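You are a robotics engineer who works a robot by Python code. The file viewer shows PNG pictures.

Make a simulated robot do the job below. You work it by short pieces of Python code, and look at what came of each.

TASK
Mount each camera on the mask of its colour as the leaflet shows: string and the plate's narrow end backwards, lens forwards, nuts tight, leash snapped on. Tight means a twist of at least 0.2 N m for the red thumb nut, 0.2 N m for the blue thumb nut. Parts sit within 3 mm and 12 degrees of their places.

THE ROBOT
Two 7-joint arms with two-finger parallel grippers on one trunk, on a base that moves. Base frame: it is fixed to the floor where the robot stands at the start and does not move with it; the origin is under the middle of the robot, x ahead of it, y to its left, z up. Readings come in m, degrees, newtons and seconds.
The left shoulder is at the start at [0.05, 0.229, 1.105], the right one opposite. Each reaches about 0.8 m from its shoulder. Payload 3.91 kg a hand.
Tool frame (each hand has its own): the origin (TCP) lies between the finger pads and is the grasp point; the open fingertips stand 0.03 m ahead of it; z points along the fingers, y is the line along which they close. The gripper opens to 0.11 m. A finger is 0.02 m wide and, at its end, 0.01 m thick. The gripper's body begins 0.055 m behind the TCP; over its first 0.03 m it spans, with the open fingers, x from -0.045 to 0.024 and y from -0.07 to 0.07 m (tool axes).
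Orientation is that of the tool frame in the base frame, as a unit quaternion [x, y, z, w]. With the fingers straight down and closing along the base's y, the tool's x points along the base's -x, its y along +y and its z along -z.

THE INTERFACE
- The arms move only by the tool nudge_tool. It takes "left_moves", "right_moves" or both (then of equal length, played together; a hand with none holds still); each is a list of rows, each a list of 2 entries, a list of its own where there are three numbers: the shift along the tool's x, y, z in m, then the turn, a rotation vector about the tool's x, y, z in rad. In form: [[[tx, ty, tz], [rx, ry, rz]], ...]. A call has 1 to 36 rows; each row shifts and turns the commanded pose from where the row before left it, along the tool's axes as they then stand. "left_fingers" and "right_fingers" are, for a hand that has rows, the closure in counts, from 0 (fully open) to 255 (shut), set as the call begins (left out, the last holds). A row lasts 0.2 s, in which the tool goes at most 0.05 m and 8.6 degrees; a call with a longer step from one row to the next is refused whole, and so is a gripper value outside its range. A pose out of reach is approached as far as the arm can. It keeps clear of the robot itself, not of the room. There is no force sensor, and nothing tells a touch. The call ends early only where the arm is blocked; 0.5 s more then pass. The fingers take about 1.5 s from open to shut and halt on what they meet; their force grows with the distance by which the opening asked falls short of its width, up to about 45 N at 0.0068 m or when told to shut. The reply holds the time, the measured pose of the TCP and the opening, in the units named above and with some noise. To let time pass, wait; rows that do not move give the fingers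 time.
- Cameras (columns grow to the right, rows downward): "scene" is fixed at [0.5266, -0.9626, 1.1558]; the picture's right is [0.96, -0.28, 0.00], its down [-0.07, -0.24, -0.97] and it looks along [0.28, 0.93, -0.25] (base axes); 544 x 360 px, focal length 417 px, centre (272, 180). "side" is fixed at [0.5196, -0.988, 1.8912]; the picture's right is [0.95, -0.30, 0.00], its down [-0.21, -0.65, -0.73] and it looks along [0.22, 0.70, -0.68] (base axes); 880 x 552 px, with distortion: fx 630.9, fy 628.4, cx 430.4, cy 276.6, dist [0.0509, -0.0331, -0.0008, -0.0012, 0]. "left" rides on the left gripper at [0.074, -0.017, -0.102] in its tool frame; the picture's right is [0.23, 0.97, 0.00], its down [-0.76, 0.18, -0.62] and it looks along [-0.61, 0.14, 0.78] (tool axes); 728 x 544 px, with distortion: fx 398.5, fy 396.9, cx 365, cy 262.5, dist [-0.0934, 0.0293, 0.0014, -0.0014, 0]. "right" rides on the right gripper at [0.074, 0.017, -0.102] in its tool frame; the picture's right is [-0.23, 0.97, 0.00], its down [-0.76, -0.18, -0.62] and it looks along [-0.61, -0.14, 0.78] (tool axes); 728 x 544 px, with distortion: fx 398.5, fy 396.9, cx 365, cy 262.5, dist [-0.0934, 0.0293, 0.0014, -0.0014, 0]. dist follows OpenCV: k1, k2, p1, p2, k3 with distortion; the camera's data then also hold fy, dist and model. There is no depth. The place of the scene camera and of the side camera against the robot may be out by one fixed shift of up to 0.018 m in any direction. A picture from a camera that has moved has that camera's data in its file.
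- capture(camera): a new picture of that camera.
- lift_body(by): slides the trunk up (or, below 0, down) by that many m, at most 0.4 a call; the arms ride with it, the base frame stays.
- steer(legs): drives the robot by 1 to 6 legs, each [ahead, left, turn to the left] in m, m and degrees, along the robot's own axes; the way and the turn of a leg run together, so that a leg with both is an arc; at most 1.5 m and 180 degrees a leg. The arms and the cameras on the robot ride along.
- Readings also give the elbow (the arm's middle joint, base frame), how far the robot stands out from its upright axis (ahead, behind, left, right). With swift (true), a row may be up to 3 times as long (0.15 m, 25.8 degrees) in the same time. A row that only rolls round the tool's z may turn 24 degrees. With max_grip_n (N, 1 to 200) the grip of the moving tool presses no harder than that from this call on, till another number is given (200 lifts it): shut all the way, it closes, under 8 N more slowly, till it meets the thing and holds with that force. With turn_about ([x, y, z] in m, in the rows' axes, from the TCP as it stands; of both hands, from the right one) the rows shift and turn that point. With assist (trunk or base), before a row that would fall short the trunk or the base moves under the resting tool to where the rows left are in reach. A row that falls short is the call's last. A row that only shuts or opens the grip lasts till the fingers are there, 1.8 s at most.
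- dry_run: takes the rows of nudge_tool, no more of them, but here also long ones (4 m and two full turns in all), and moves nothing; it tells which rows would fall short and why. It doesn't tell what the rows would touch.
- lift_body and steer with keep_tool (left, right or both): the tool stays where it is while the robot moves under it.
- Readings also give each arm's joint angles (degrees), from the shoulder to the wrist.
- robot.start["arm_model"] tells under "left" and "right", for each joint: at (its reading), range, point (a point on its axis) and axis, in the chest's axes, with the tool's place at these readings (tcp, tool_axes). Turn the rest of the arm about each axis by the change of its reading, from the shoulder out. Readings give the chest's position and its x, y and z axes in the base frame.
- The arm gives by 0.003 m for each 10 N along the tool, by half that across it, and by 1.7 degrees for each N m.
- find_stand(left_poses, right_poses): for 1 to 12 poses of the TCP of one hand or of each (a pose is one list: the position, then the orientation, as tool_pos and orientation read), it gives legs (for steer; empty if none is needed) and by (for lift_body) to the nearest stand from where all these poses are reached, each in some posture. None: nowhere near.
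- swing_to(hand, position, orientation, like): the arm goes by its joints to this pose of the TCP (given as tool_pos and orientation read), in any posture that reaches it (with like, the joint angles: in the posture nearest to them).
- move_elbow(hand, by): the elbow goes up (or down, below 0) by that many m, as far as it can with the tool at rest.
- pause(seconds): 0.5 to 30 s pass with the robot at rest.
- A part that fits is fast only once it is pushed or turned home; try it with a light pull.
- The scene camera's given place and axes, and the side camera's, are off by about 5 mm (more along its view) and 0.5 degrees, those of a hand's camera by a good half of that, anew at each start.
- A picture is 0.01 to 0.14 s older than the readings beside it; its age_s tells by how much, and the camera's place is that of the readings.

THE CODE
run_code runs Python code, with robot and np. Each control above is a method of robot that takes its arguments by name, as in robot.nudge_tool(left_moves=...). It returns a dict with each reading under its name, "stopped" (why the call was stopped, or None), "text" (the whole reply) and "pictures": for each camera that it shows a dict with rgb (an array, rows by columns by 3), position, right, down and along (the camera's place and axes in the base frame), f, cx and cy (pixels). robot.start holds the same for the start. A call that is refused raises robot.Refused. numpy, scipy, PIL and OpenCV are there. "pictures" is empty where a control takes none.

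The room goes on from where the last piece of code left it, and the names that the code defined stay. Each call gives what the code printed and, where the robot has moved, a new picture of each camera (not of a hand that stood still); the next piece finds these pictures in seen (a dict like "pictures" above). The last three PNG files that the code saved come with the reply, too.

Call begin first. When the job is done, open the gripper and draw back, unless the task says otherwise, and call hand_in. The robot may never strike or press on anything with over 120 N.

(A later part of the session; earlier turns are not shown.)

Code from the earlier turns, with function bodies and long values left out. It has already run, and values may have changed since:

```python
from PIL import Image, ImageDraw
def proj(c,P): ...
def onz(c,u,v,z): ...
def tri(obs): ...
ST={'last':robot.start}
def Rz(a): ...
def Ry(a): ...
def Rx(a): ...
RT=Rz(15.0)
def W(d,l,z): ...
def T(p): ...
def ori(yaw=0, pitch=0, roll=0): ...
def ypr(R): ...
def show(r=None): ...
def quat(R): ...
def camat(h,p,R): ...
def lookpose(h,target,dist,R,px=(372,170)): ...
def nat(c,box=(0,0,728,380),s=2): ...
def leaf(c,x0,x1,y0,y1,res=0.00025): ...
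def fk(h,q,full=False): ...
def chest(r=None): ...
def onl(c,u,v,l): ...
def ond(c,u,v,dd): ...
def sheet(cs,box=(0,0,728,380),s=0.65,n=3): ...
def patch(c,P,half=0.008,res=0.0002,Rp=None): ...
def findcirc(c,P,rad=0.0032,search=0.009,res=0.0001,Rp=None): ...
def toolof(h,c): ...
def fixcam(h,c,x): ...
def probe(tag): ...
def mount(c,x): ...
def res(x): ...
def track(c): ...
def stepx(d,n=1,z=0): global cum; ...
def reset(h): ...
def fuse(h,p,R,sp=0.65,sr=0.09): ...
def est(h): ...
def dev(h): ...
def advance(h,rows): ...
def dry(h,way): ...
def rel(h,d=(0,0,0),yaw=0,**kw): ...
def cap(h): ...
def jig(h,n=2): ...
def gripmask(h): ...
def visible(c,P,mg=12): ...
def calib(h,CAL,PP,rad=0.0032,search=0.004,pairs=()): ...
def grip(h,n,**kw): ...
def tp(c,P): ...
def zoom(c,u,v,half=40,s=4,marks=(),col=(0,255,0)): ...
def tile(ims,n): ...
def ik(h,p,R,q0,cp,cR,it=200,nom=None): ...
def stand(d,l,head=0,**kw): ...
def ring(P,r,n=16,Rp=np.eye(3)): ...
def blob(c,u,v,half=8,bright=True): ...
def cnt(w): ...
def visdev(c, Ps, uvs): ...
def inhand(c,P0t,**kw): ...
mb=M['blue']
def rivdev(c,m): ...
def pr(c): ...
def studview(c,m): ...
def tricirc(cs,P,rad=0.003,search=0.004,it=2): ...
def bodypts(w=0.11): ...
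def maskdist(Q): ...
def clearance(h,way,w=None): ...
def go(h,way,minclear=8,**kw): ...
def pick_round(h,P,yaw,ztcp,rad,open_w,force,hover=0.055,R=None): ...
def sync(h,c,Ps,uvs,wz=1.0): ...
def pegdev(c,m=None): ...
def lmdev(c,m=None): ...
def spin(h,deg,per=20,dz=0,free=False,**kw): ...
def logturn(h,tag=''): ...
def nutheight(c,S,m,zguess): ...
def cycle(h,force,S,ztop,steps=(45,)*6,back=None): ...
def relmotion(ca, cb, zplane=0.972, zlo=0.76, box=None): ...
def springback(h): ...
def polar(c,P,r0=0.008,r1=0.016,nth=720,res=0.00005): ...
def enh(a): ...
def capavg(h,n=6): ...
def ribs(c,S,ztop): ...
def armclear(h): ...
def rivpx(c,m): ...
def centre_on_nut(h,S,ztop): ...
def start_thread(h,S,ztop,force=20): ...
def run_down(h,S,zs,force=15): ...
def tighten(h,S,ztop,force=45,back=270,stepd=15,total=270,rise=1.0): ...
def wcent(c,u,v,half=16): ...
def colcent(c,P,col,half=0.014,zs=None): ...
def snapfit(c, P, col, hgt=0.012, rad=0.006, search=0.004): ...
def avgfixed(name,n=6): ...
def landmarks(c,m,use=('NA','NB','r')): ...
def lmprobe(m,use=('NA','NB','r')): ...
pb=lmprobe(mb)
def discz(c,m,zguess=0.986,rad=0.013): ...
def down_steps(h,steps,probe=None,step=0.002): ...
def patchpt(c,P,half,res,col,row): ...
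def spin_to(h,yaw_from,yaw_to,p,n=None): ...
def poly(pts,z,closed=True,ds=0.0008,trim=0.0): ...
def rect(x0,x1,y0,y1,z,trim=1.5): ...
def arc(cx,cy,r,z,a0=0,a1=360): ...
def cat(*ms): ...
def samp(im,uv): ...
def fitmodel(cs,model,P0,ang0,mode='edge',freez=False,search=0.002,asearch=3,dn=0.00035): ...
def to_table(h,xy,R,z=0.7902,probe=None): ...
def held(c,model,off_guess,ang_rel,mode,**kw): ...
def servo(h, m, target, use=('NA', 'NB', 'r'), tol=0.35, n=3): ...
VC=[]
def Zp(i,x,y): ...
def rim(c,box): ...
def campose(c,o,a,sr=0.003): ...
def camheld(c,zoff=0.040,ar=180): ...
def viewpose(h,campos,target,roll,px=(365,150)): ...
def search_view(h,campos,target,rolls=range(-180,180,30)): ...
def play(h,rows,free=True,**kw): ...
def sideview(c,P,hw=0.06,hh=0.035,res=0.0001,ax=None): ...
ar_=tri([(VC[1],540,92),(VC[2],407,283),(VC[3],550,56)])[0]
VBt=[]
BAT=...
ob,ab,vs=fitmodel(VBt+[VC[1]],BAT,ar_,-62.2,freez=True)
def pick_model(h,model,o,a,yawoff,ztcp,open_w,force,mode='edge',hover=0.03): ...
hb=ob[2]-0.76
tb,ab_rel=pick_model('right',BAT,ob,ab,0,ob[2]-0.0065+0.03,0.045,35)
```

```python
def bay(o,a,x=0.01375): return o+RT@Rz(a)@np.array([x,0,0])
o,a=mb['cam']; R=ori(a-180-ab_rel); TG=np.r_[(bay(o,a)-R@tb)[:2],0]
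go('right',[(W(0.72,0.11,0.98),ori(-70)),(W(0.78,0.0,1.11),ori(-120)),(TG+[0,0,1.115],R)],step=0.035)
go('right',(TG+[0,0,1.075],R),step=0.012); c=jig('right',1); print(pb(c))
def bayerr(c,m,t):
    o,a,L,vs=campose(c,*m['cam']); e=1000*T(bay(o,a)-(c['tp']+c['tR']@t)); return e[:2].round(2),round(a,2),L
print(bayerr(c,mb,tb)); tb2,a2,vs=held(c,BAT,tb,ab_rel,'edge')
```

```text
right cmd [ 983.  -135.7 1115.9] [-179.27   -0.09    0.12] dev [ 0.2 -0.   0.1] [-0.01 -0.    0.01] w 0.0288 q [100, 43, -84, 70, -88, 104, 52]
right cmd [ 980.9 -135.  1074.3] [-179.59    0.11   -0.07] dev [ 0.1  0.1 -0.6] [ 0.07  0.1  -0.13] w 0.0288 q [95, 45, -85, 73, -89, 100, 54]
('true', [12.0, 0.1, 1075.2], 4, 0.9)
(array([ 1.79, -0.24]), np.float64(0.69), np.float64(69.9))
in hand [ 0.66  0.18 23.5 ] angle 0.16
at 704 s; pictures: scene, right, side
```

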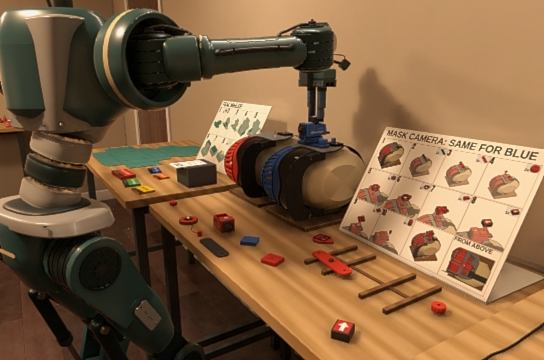

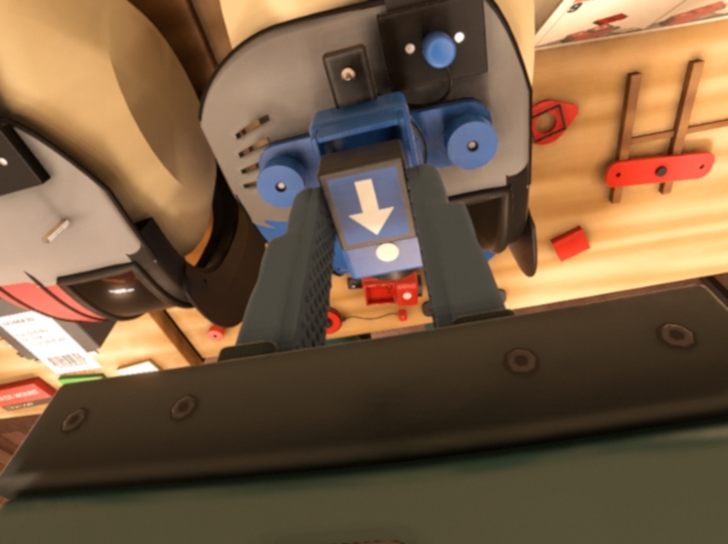

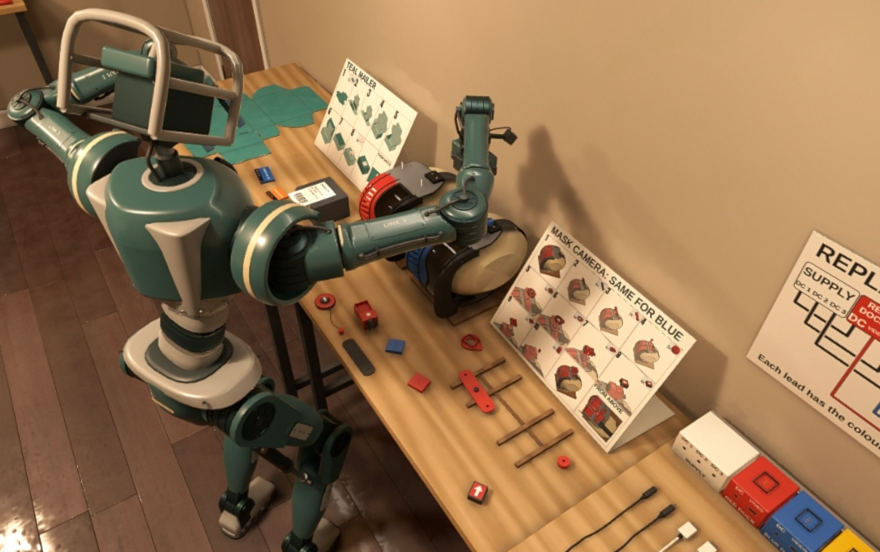

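```python
tb=tb2; TG=np.r_[(bay(*mb['cam'])-R@tb)[:2],0]+W(0.0002,0,0)
c=servo('right',mb,TG+[0,0,1.072]); print(bayerr(c,mb,tb))
c=down_steps('right',[2,2,2,2,2,2],pb)
```

```text
servo err [ 1.23 -0.03 -3.23] 4 0.9
servo err [ 0.06 -0.41  0.03] 4 0.7
servo err [-0.15  0.37  0.03] 4 0.8
(array([0.22, 0.15]), np.float64(0.59), np.float64(69.8))
z 1068.4 dev [0.1 0.2 0.3] rot [ 0.01  0.02 -0.01] w 0.0288 ('true', [13.6, -0.0, 1070.8], 4, 0.7)
z 1066.4 dev [ 0.5 -0.6  1.5] rot [-0.01 -0.1  -0.01] w 0.0288 ('true', [14.0, -0.2, 1069.0], 4, 0.7)
z 1064.4 dev [0.9 0.1 1.6] rot [-0.01 -0.1  -0.01] w 0.0288 ('true', [13.8, -0.1, 1067.8], 4, 0.8)
z 1062.4 dev [ 0.8 -0.1  3.2] rot [-0.02 -0.21 -0.12] w 0.0288 ('true', [13.8, 0.1, 1066.2], 4, 0.5)
z 1060.4 dev [-0.   0.5  3.1] rot [-0.02 -0.21 -0.12] w 0.0288 ('true', [13.8, 0.1, 1065.0], 4, 0.6)
z 1058.4 dev [1.4 0.7 2.8] rot [-0.02 -0.21 -0.12] w 0.0288 ('true', [13.9, 0.0, 1062.2], 4, 0.6)
at 709 s; pictures: scene, right, side
```

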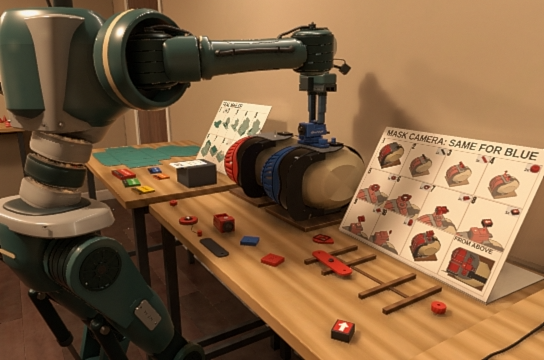

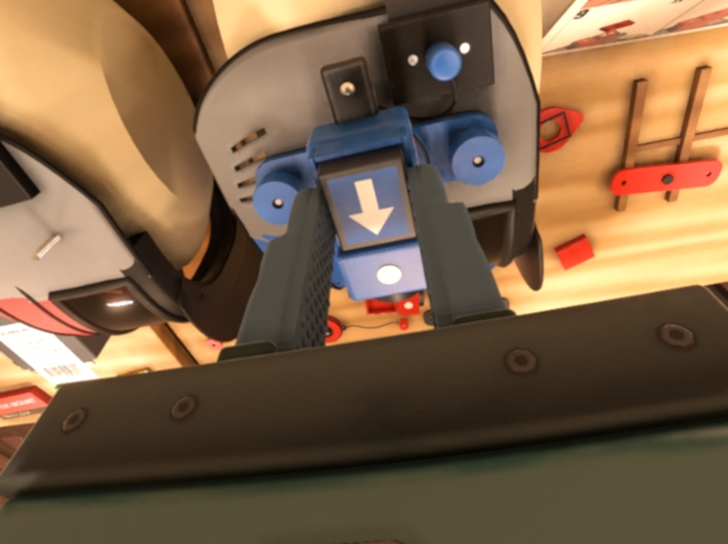

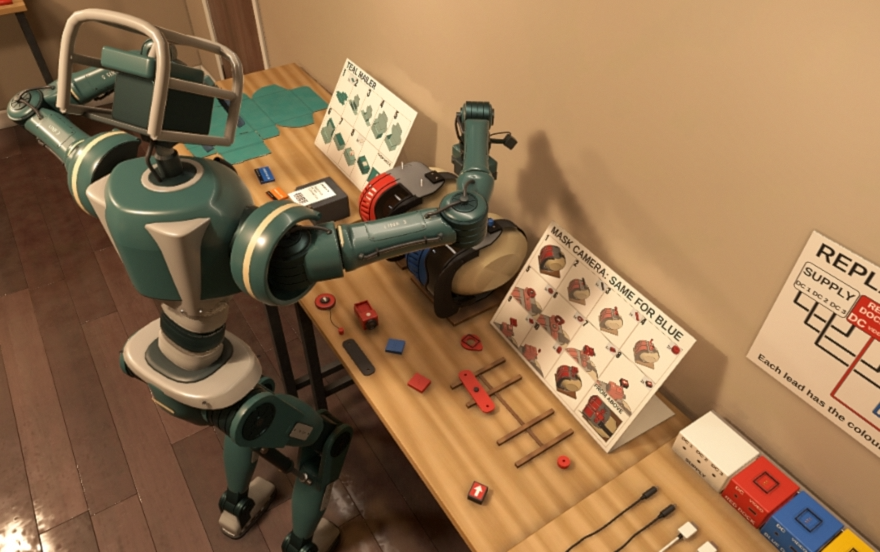

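```python
import inspect
h='right'
c=down_steps(h,[1,1,1,1],pb)
zoom(c,364,270,130,3).save('a.png')
```

```text
z 1057.4 dev [1.5 0.8 2.7] rot [-0.02 -0.21 -0.12] w 0.0288 ('true', [13.8, 0.0, 1061.6], 4, 0.6)
z 1056.4 dev [0.7 0.3 3.3] rot [-0.02 -0.21 -0.12] w 0.0288 ('true', [13.8, 0.0, 1061.3], 4, 0.6)
z 1055.4 dev [ 0.4 -0.5  4.8] rot [-0.02 -0.21 -0.12] w 0.0288 ('true', [13.9, 0.0, 1060.9], 4, 0.8)
z 1054.4 dev [ 0.4 -0.5  5.8] rot [-0.02 -0.21 -0.12] w 0.0288 ('true', [13.9, -0.0, 1060.9], 4, 0.9)
at 711 s; pictures: scene, side, a.png
```

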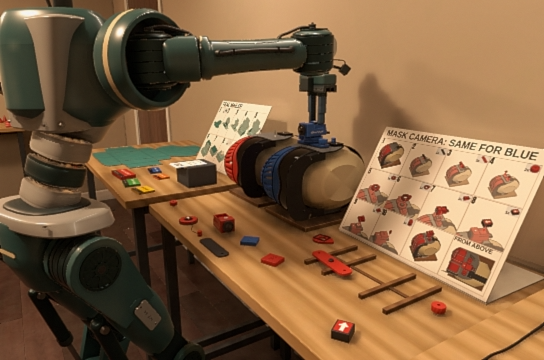

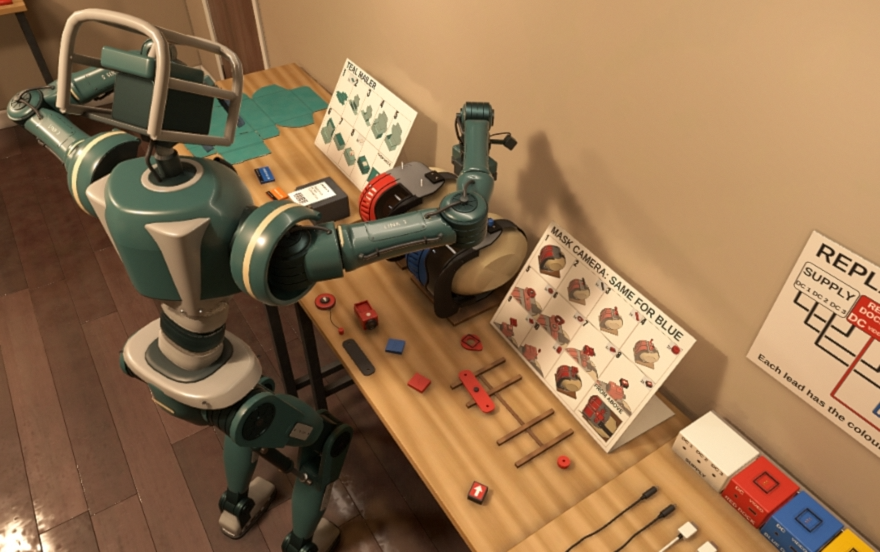

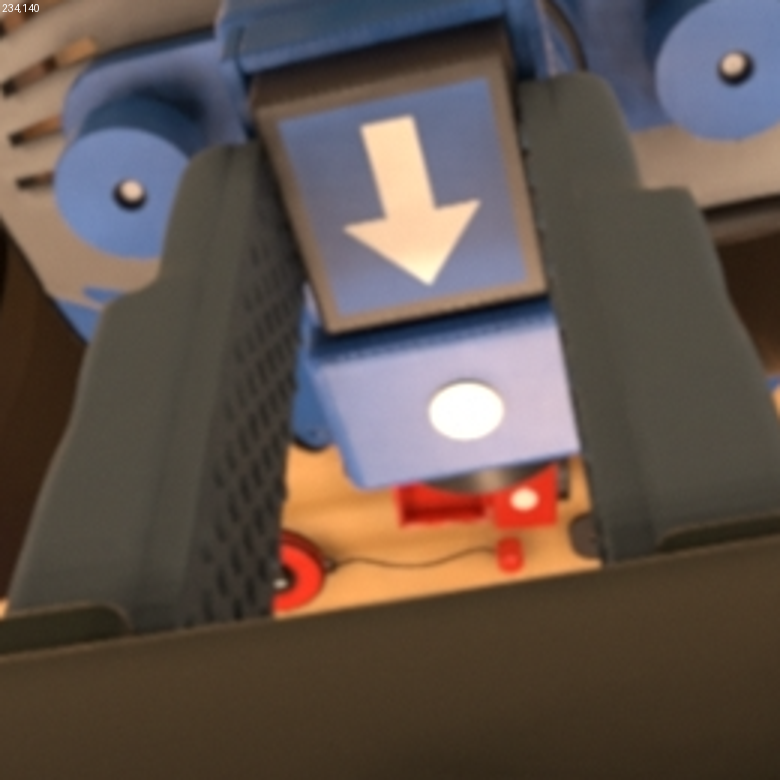

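```python
c=down_steps(h,[0.75,0.75],pb)
c=down_steps(h,[-3,-3,-2,-1,-1],pb)
print(campose(c,*mb['cam'])[:3], T(mb['cam'][0]))
```

```text
z 1053.7 dev [ 0.4 -0.5  6.5] rot [-0.02 -0.21 -0.12] w 0.0288 ('true', [13.9, -0.0, 1060.9], 4, 0.8)
z 1052.9 dev [ 0.4 -0.5  7.2] rot [-0.02 -0.21 -0.12] w 0.0288 ('true', [13.9, -0.0, 1060.7], 4, 0.7)
z 1055.9 dev [ 0.4 -0.5  4.2] rot [-0.02 -0.21 -0.12] w 0.0288 ('true', [13.9, 0.0, 1060.7], 4, 0.8)
z 1058.9 dev [ 0.5 -0.5  1.3] rot [-0.12 -0.08 -0.12] w 0.0288 ('true', [13.9, 0.1, 1060.7], 4, 0.7)
z 1060.9 dev [ 1.  -1.1 -0.7] rot [-0.12 -0.08  0.1 ] w 0.0288 ('true', [13.9, 0.0, 1061.0], 4, 0.8)
z 1061.9 dev [ 0.9 -1.1 -1.7] rot [-0.1   0.03  0.11] w 0.0288 ('true', [14.0, -0.0, 1061.2], 4, 1.0)
z 1062.9 dev [ 0.8 -0.6 -2.4] rot [-0.01 -0.1   0.1 ] w 0.0288 ('true', [13.9, -0.2, 1061.4], 4, 0.7)
(array([0.9697, 0.1196, 0.9924]), np.float64(0.5492608609754086), np.float64(70.0)) [ 0.9676 -0.1355  0.9924]
at 715 s; pictures: scene, side
```

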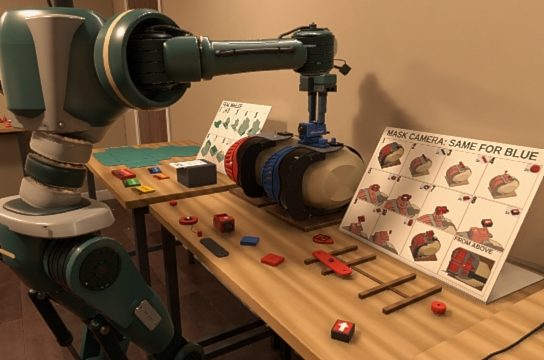

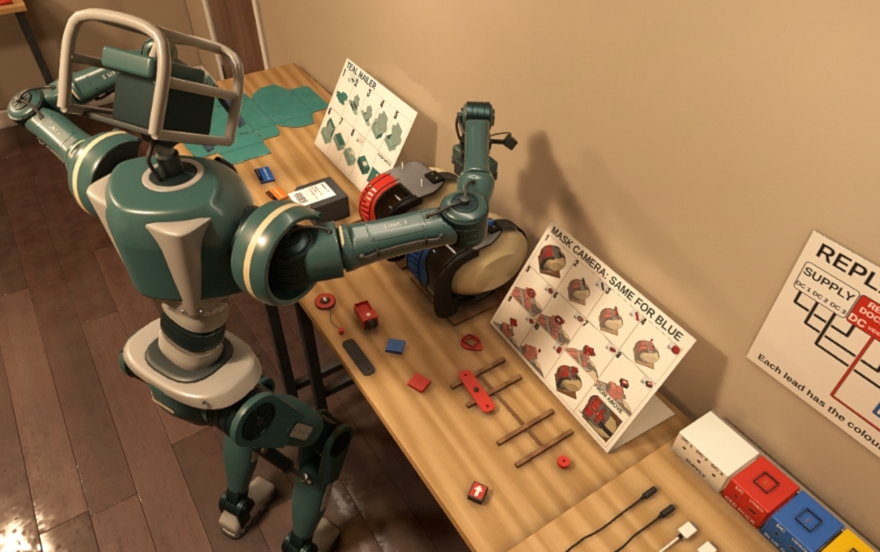

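```python
c=down_steps(h,[3,3,-3],pb)
print(grip(h,cnt(0.040)))
rel(h,(0,0,12),step=0.004,quiet=True,free=False); reset(h); rel(h,(0,0,25),step=0.01,quiet=True); c=jig(h,1)
Ps,uv=landmarks(c,mb); sync(h,c,Ps,uv)
o,a,L,vs=campose(c,*mb['cam']); print(T(o),a,L)
ob,ab,vs=fitmodel(c,BAT,bay(o,a)+[0,0,0.044],a-180,'edge',freez=True); print(T(ob),ab,1000*T(ob-bay(o,a)))
tile(vs+[zoom(c,364,200,120,2)],2).save('a.png')
```

```text
z 1059.9 dev [ 0.2 -0.4  1.1] rot [ 0.09 -0.23 -0.01] w 0.0288 ('true', [13.7, -0.3, 1061.8], 4, 0.7)
z 1056.9 dev [ 0.1 -0.4  4. ] rot [ 0.19 -0.35 -0.01] w 0.0288 ('true', [13.7, -0.3, 1061.9], 4, 0.7)
z 1059.9 dev [ 0.2 -0.2  0.2] rot [-0.01 -0.1  -0.01] w 0.0288 ('true', [13.8, -0.0, 1061.2], 4, 0.5)
0.0398
sync [ 0.63 -0.64  1.61] res px [-1.1  0.9  1.6 -1.7 -0.3  0.4 -0.2  0.9]
[ 0.9678 -0.1359  0.9924] 0.6709846558476613 70.2
[ 0.9824 -0.1359  1.038 ] -179.42106681530325 [ 0.8065 -0.1535 45.5526]
at 721 s; pictures: scene, right, side, a.png
```

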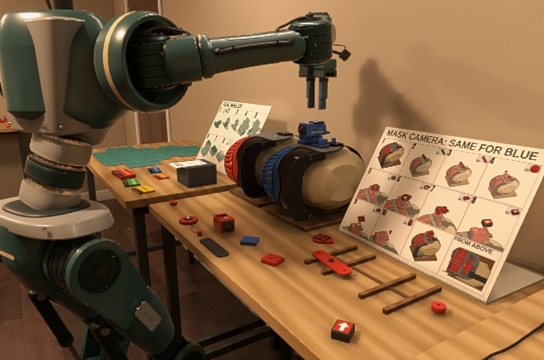

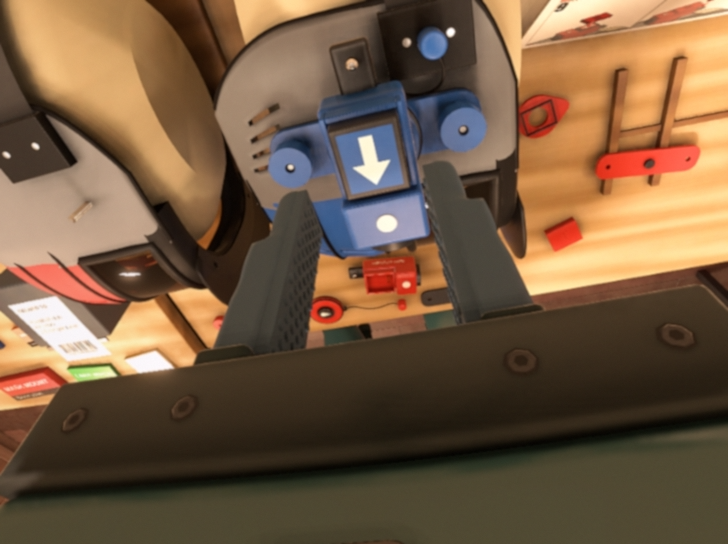

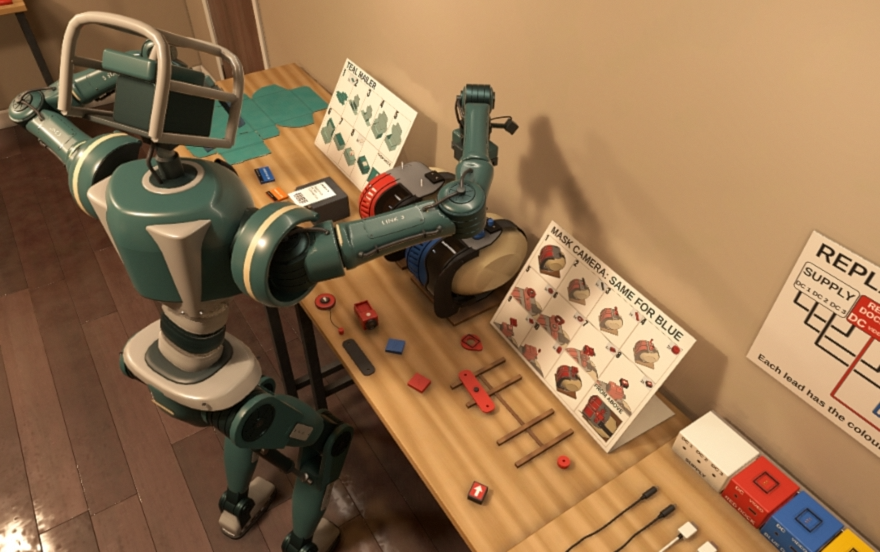

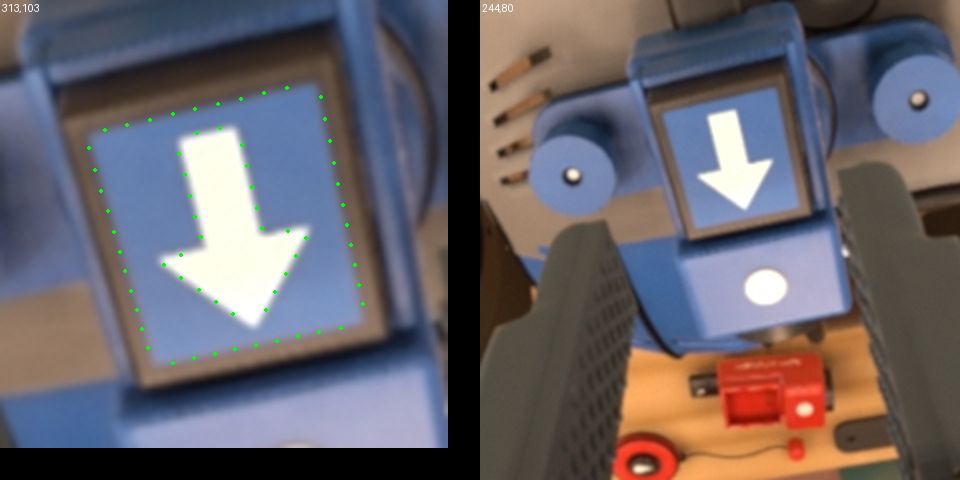

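```python
cB1=c
print(T(est(h)[0]),ypr(est(h)[1]),c['q'])
```

```text
[ 0.9809 -0.1348  1.0992] [-179.7427    0.0768   -0.114 ] [99.4, 44.0, -86.5, 71.9, -86.5, 101.6, 53.4]
at 721 s; pictures: none, as the robot has not moved
```

```python
o,a=mb['cam']; Pb=bay(o,a)+[0,0,0.044]
R=ori(-90,0,0); p=lookpose(h,Pb,0.20,R,px=(372,150)); print(T(p))
go(h,[(est(h)[0]+[0,0,0.02],est(h)[1]),(p,R)],step=0.02); cB2=jig(h,1)
Ps,uv=landmarks(cB2,mb); print(len(Ps)); sync(h,cB2,Ps,uv)
ob,ab,vs=fitmodel([cB1,cB2],BAT,Pb,a-180,'edge',freez=True); print(T(ob),ab,1000*T(ob-bay(o,a)))
Pq,e,v2=tricirc([cB1,cB2],o+RT@Rz(a)@np.array([-0.0212,0,0.0409]),rad=0.005); print(1000*T(Pq-o),e)
tile(vs+[zoom(cB2,372,170,120,2)],3).save('a.png')
```

```text
[ 0.9769 -0.1318  1.1201]
right cmd [ 976.8 -131.3 1119.1] [-89.78   0.06  -0.07] dev [-0.2  0.5 -1.3] [-0.01  0.02  0.05] w 0.0398 q [100, 43, -83, 71, -87, 105, -36]
3
sync [-0.13 -0.08  0.3 ] res px [ 0.3 -0.3 -0.3  0.   0.   0.4]
[ 0.9809 -0.1356  1.0345] -179.601162066586 [-0.5442 -0.2774 42.148 ]
[-21.8302  -0.5946  40.0851] [0.3, 0.3]
at 725 s; pictures: scene, right, side, a.png
```

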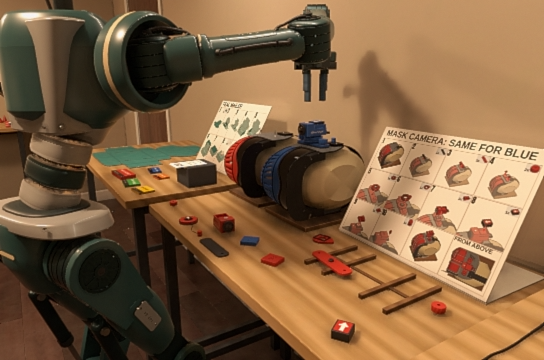

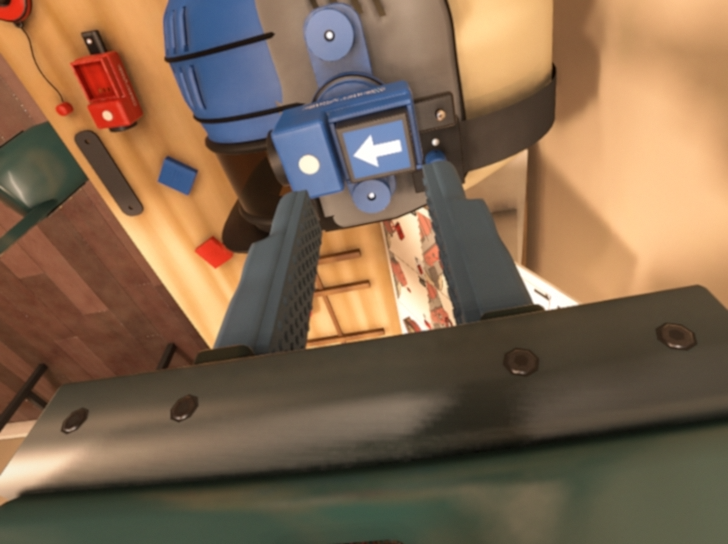

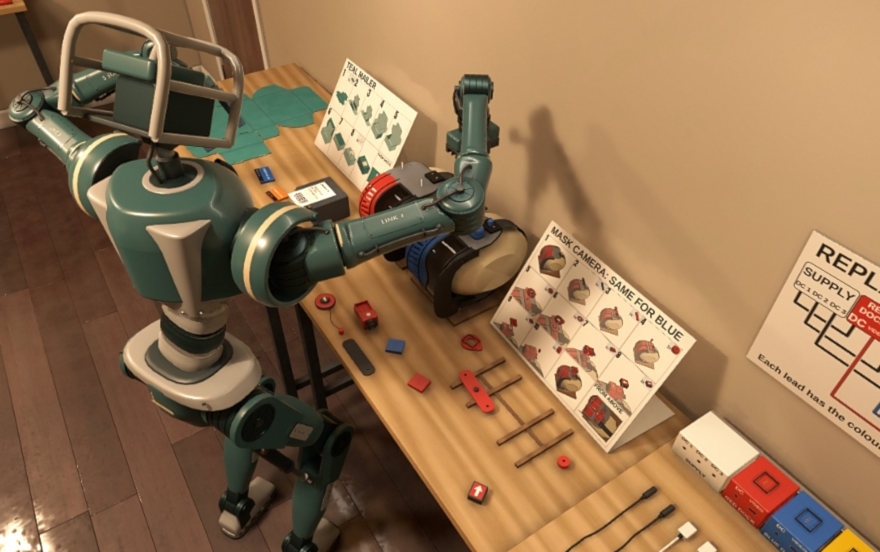

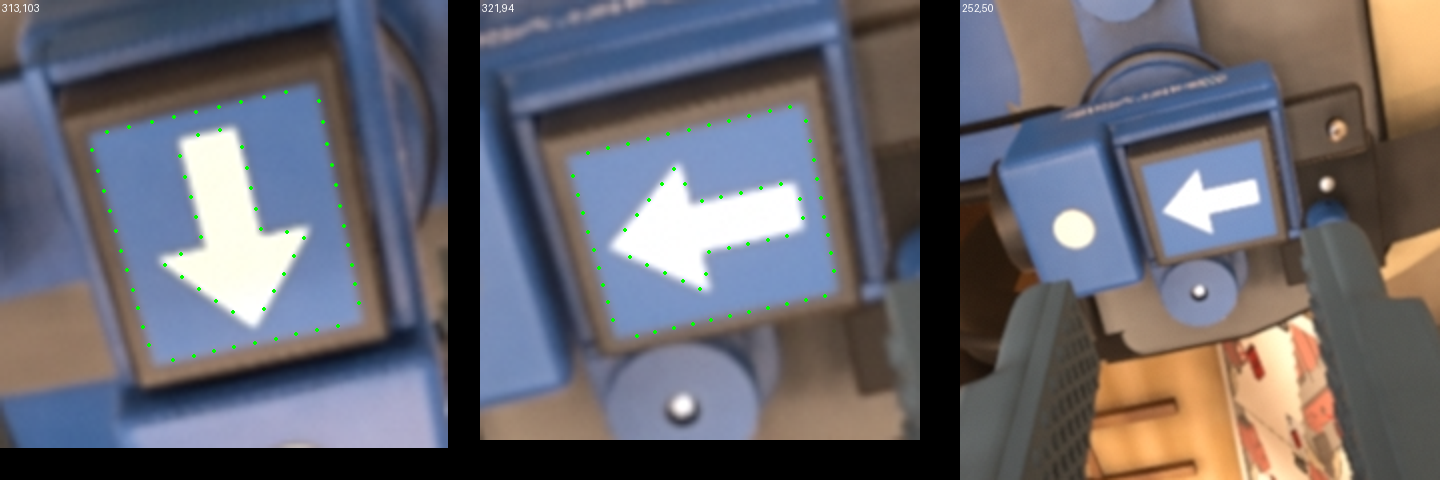

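```python
Pc=W(0.70,-0.222,0.768)
go(h,[(W(0.72,-0.18,1.12),ori(-90))],step=0.035)
VK=[]
for yaw,pit,dist in[(-90,0,0.19),(-150,0,0.19),(-30,0,0.19)]:
    R=ori(yaw,pit); p=lookpose(h,Pc,dist,R,px=(372,150)); print(T(p))
    go(h,(p,R),step=0.03); VK.append(jig(h,1))
tile([zoom(c,*proj(c,Pc)[0],80,3) for c in VK],3).save('a.png'); print(armclear.__doc__, T(np.array(ST['last']['right_elbow'])))
```

```text
right cmd [ 719.4 -178.8 1118.8] [-89.84  -0.12   0.02] dev [-0.2  0.4 -0.4] [ 0.04 -0.    0.05] w 0.0398 q [104, 66, -76, 134, -67, 104, 7]
[ 0.6948 -0.2222  0.8424]
right cmd [ 695.5 -222.8  842.2] [-89.83  -0.07  -0.06] dev [ 0.2 -0.2 -0. ] [0.02 0.01 0.04] w 0.0398 q [65, 75, -103, 137, -123, 70, 4]
[ 0.6972 -0.2176  0.8424]
right cmd [ 697.  -217.9  842.4] [-150.22   -0.01    0.17] dev [-0.4 -0.5 -0.1] [-0.07 -0.05 -0.11] w 0.0398 q [62, 73, -99, 137, -124, 72, 65]
[ 0.6976 -0.2266  0.8424]
right cmd [ 696.8 -226.6  842.7] [-29.84   0.19   0.13] dev [-0.5  0.   0.2] [ 0.   -0.03  0.02] w 0.0398 q [69, 75, -108, 137, -124, 69, -55]
None [ 0.7032 -0.5018  1.1493]
at 739 s; pictures: scene, right, side, a.png
```

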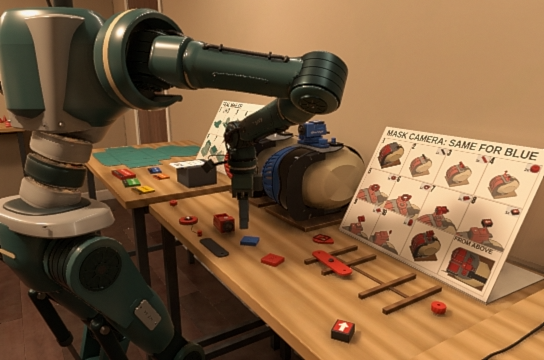

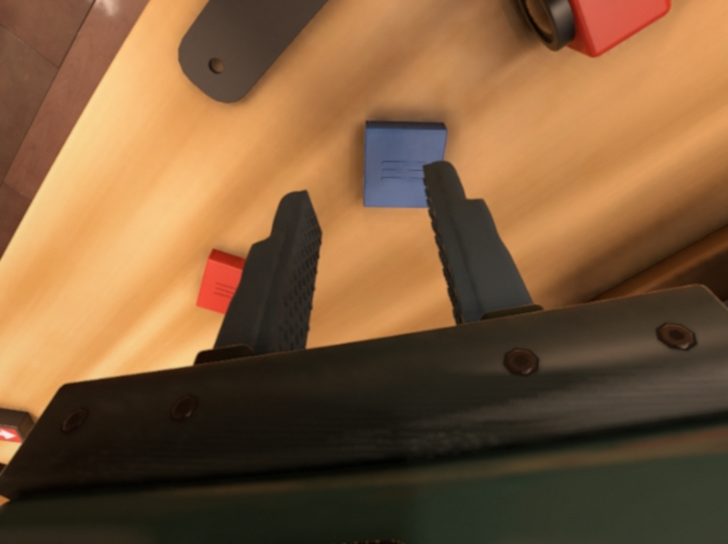

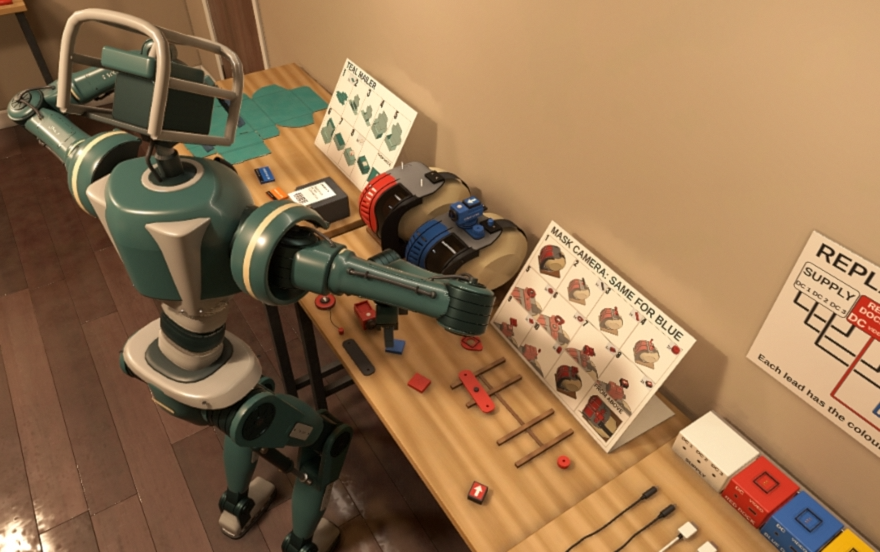

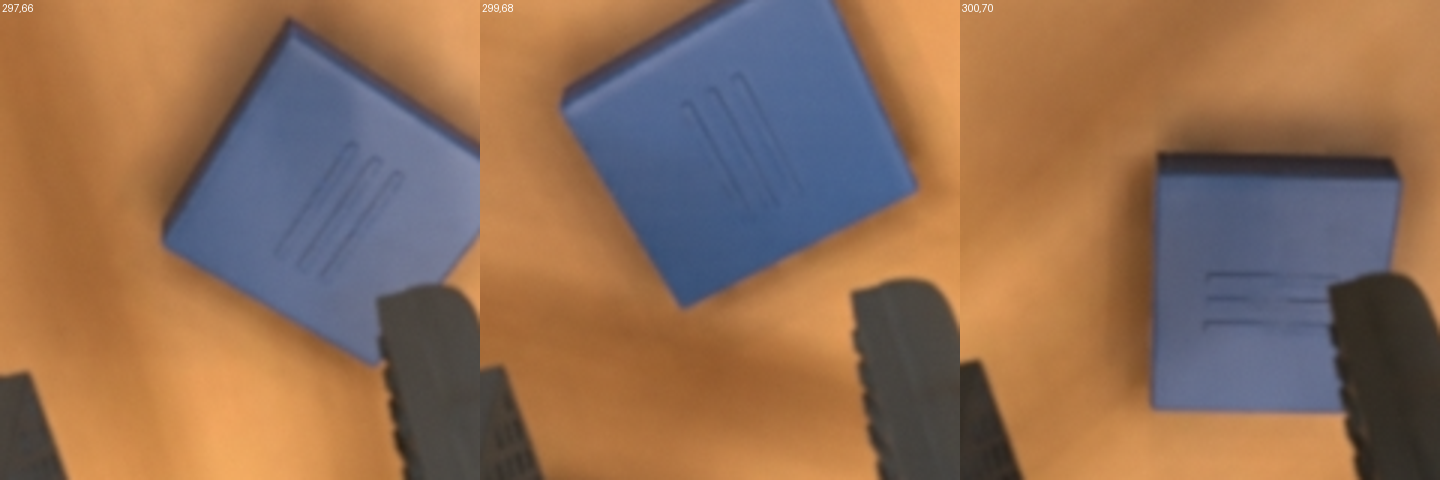

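```python
def zp(u0,v0,x,y,s=3): return (u0+x/s-0.5,v0+y/s-0.5)
pts=[[zp(297,66,290,33),zp(297,66,163,243),zp(297,66,375,367)],[zp(299,68,82,108),zp(299,68,203,308),zp(299,68,438,187)],[zp(300,70,197,176),zp(300,70,441,181),zp(300,70,192,410)]]
for c,pp in zip(VK,pts): print([(1000*T(onz(c,*q,0.769))).round(1).tolist() for q in pp])
tile([Image.fromarray(patch(c,W(0.705,-0.228,0.769),0.04,0.0002)[0]) for c in VK],3).save('a.png')
```

```text
[[712.7, -193.4, 769.0], [688.3, -219.2, 769.0], [716.6, -247.2, 769.0]]
[[713.1, -194.0, 769.0], [688.2, -219.3, 769.0], [717.0, -246.9, 769.0]]
[[687.6, -219.5, 769.0], [712.4, -193.6, 769.0], [716.1, -247.1, 769.0]]
at 739 s; pictures: a.png
```

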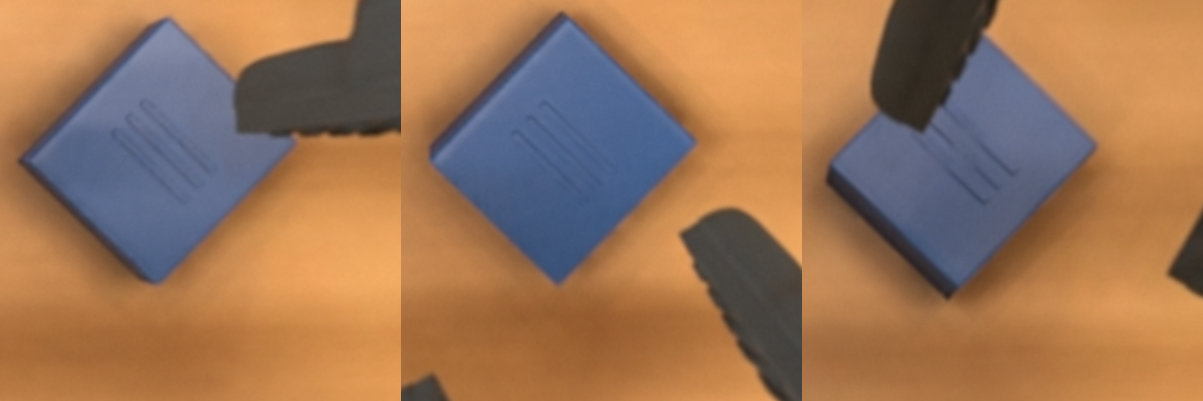

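```python
for i,j,k in[(0,0,1),(1,1,0),(2,2,2)]:
    P,e=tri([(VK[0],*pts[0][i]),(VK[1],*pts[1][j]),(VK[2],*pts[2][k])]); print(1000*T(P),e)
COV=rect(-19.95,19.95,-17.8,17.8,0,trim=2)
oc,ac,vs=fitmodel(VK,COV,W(0.71465,-0.2204,0.7695),-44.2,'edge',freez=True,search=0.001); print(T(oc),ac)
print(T(onz(VK[2],*zp(300,70,199,154),0.760)), T(onz(VK[2],*zp(300,70,433,159),0.760)))
tile(vs,3).save('a.png')
```

```text
[ 712.7875 -193.7894  767.9487] [0.3, 0.4, 0.2]
[ 687.9567 -219.5586  768.0507] [0.6, 0.4, 0.5]
[ 716.6021 -247.4914  767.9429] [0.5, 0.7, 0.2]
[ 0.7145 -0.2204  0.7688] -44.14935302423979
[ 0.6877 -0.2191  0.76  ] [ 0.7125 -0.1933  0.76  ]
at 739 s; pictures: a.png
```

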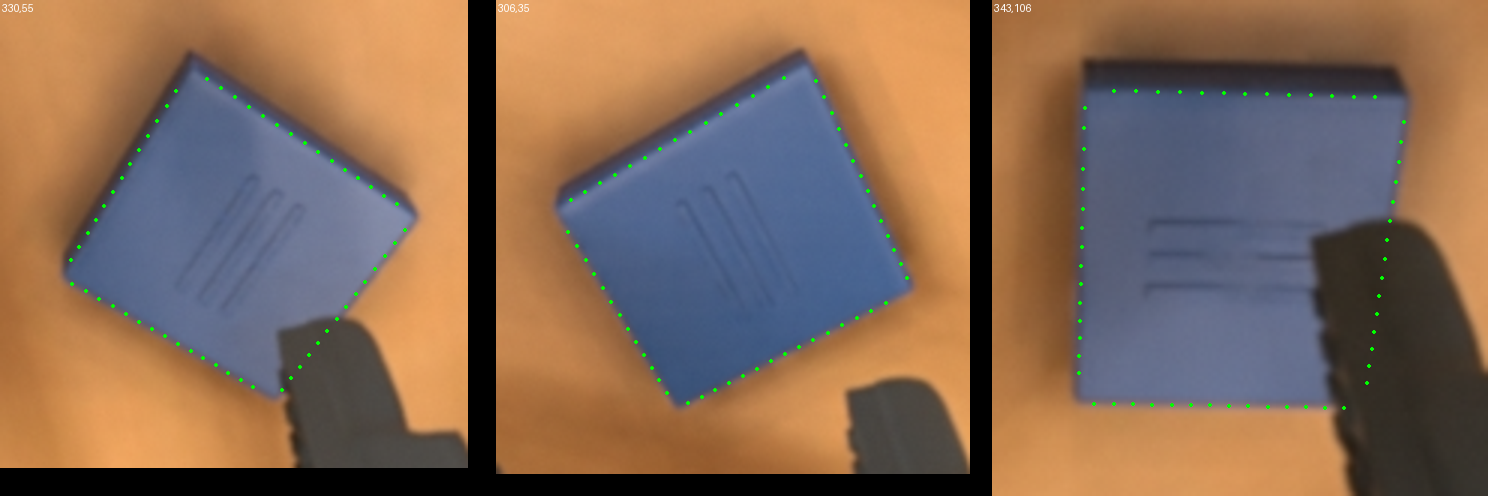

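```python
oc[2]=0.7686
tc,arc_=pick_model(h,COV,oc,ac,0,0.7910,0.052,30)
```

```text
right cmd [ 714.3 -220.5  820.8] [-44.13  -0.05  -0.04] dev [-0.5 -0.5 -0.9] [0.01 0.19 0.06] w 0.0519 q [66, 72, -107, 131, -123, 67, -44]
seen [ 0.7151 -0.2211  0.7686] -43.78
right cmd [ 715.1 -221.1  793. ] [-43.81  -0.01  -0.02] dev [0.1 0.2 0.3] [-0.04  0.13 -0.15] w 0.0519 q [68, 69, -112, 128, -125, 63, -42]
seen-tcp [ -0.4    0.63 -24.66]
w 0.0357
in hand [-0.05 -0.31 22.4 ] angle -0.14
at 747 s; pictures: scene, right, side, a.png
```

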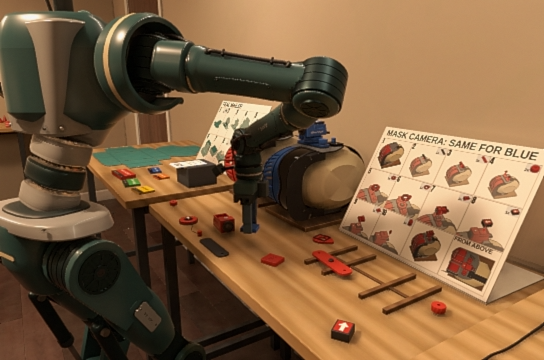

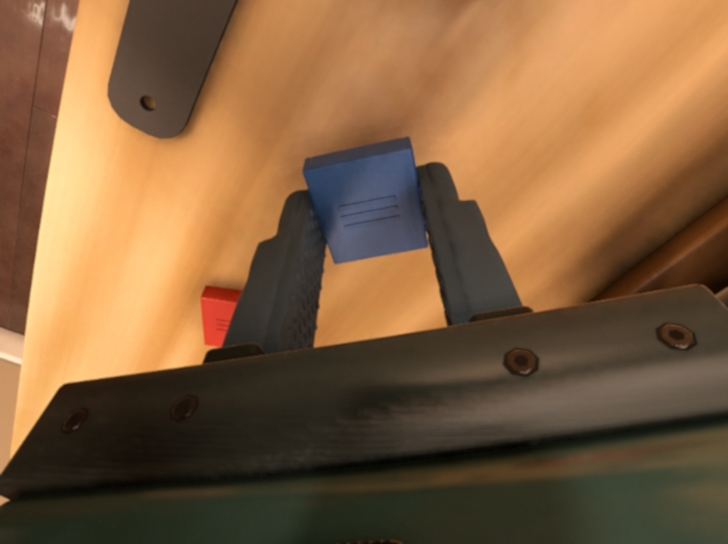

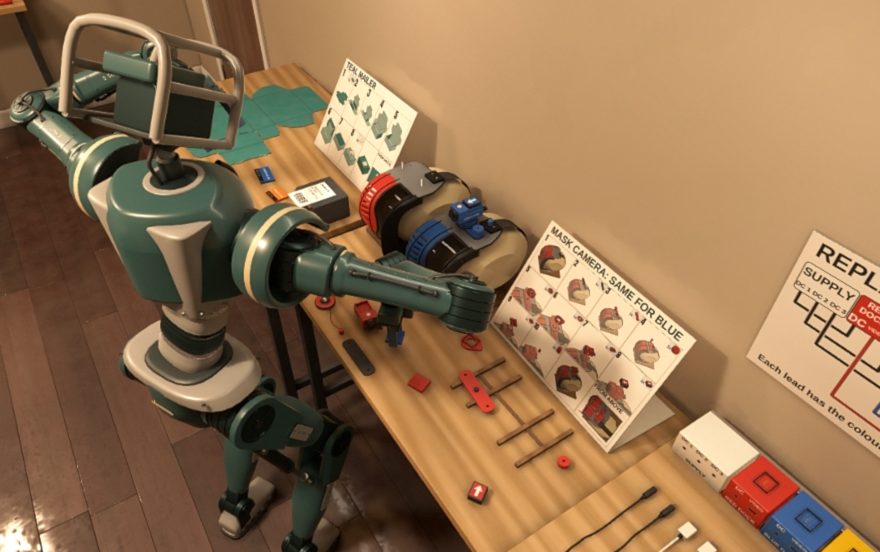

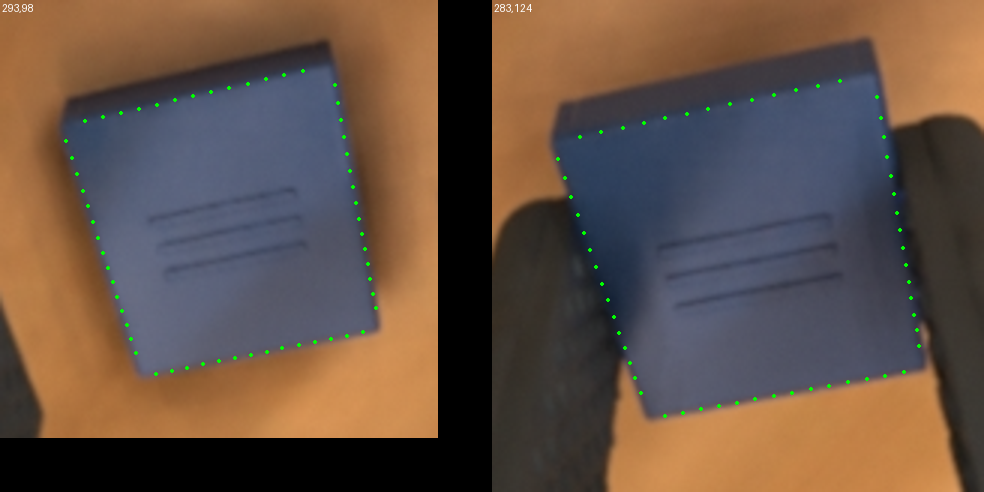

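```python
o,a=mb['cam']; Rf=ori(a-180-arc_); tgt=bay(o,a)-Rf@tc
go(h,[(W(0.715,-0.221,1.11),ori(-90)),(W(0.80,-0.18,1.11),ori(-130)),(np.r_[tgt[:2],1.10],Rf)],step=0.025)
go(h,(np.r_[tgt[:2],1.074],Rf),step=0.008); c=jig(h,1)
Ps,uv=landmarks(c,mb); sync(h,c,Ps,uv)
tc2,ar2,vs=held(c,COV,tc,0,'edge',search=0.001)
print(bayerr(c,mb,tc2)); o2,a2,L,v=campose(c,*mb['cam']); print(T(o2))
tile(vs+v+[zoom(c,364,190,130,2)],2).save('a.png')
```

```text
right cmd [ 979.7 -135.4 1102.1] [-179.37   -0.2     0.14] dev [-0.1  0.   0.1] [-0.01 -0.01 -0.  ] w 0.0357 q [103, 44, -92, 72, -84, 100, 53]
right cmd [ 982.5 -134.6 1073.6] [-179.32    0.11   -0.07] dev [ 1.1  1.  -0.5] [ 0.07  0.11 -0.06] w 0.0357 q [100, 45, -92, 72, -84, 97, 52]
sync [ 0.54 -0.31  0.66] res px [-0.5  0.6  0.4 -0.9  0.1  0.4  0.   0.1]
in hand [-0.26 -0.33 22.4 ] angle -0.45
(array([-2.12, -1.07]), np.float64(0.61), np.float64(70.7))
[ 0.9675 -0.1356  0.9924]
at 755 s; pictures: scene, right, side, a.png
```

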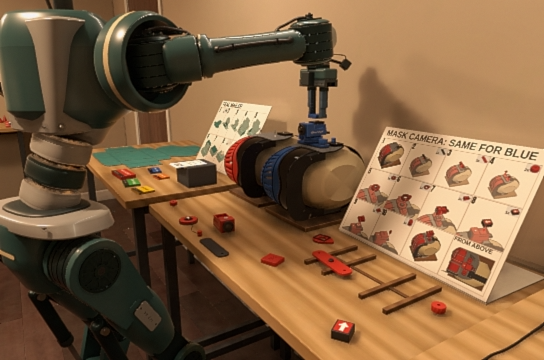

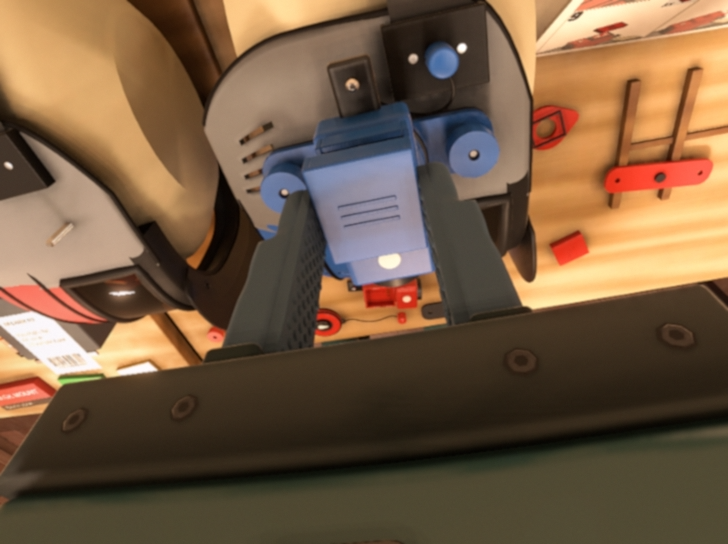

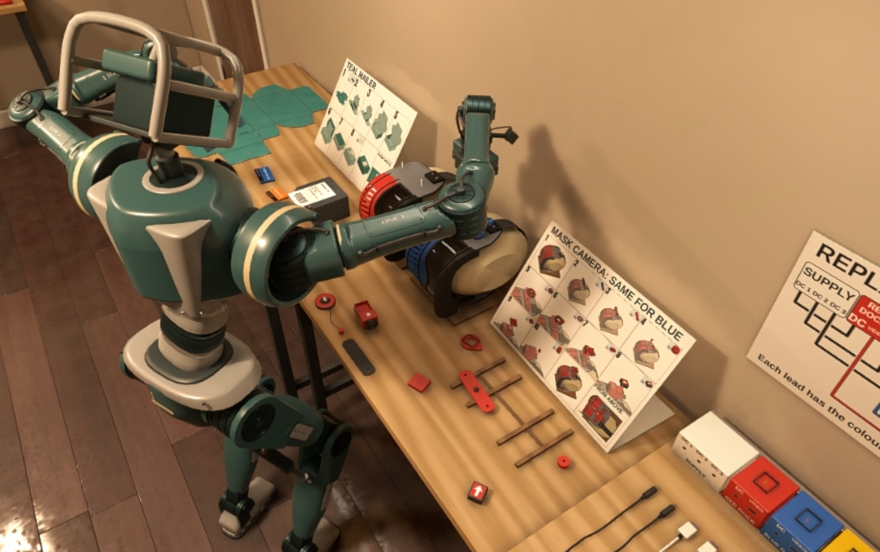

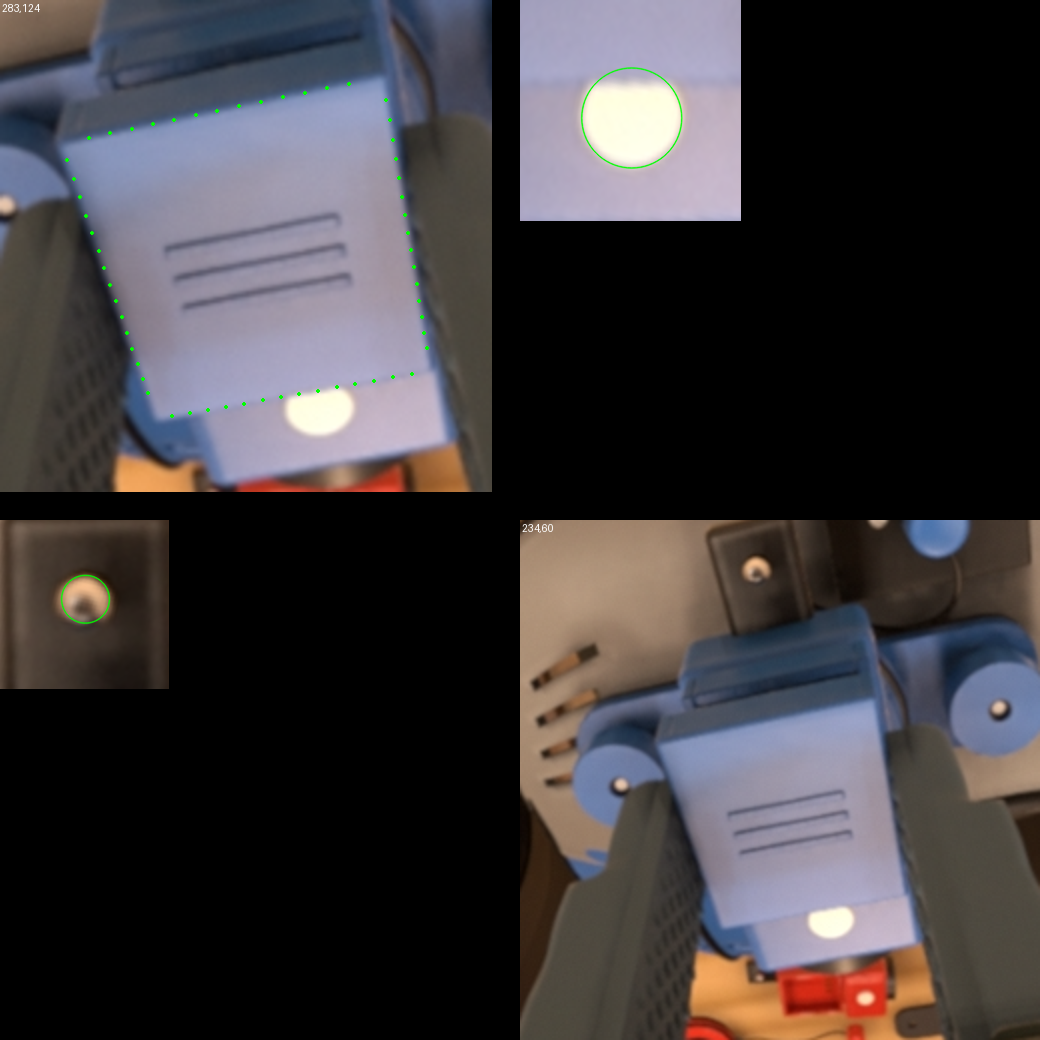

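```python
tcm=(tc+tc2)/2; tgt=bay(*mb['cam'])-est(h)[1]@tcm
c=servo(h,mb,np.r_[tgt[:2],1.0705],tol=0.3,n=4)
print('want',(1000*T(tgt-(mb['A']+mb['B'])/2)).round(1))
c=down_steps(h,[2,2,1.5,1.5,1.5,1.5],pb)
zoom(c,364,190,130,3).save('a.png')
```

```text
servo err [-2.46 -0.88 -4.43] 4 1.2
servo err [-0.22 -0.27  0.68] 4 0.7
servo err [-0.25 -0.25  0.69] 4 0.6
servo err [0.98 0.35 0.29] 4 0.9
want [13.9 -0.4 26.3]
z 1067.7 dev [-0.2  0.8  0.2] rot [0.08 0.03 0.17] w 0.0357 ('true', [14.0, -0.7, 1068.5], 4, 0.7)
z 1065.7 dev [-0.5 -0.1 -0.8] rot [-0.04  0.04  0.05] w 0.0357 ('true', [14.0, -0.7, 1066.7], 4, 0.8)
z 1064.2 dev [-0.7 -0.1  0.2] rot [0.08 0.03 0.05] w 0.0357 ('true', [13.8, -0.6, 1066.1], 4, 0.6)
z 1062.7 dev [-0.7  0.4  2. ] rot [-0.04  0.04  0.05] w 0.0357 ('true', [13.7, -0.6, 1065.9], 4, 0.5)
z 1061.2 dev [-0.9  0.5  3.4] rot [-0.04  0.04  0.05] w 0.0357 ('true', [13.6, -0.5, 1065.9], 4, 0.6)
z 1059.7 dev [-0.9  0.6  4.9] rot [0.09 0.14 0.05] w 0.0357 ('true', [13.5, -0.5, 1065.7], 4, 0.6)
at 760 s; pictures: scene, right, side, a.png
```

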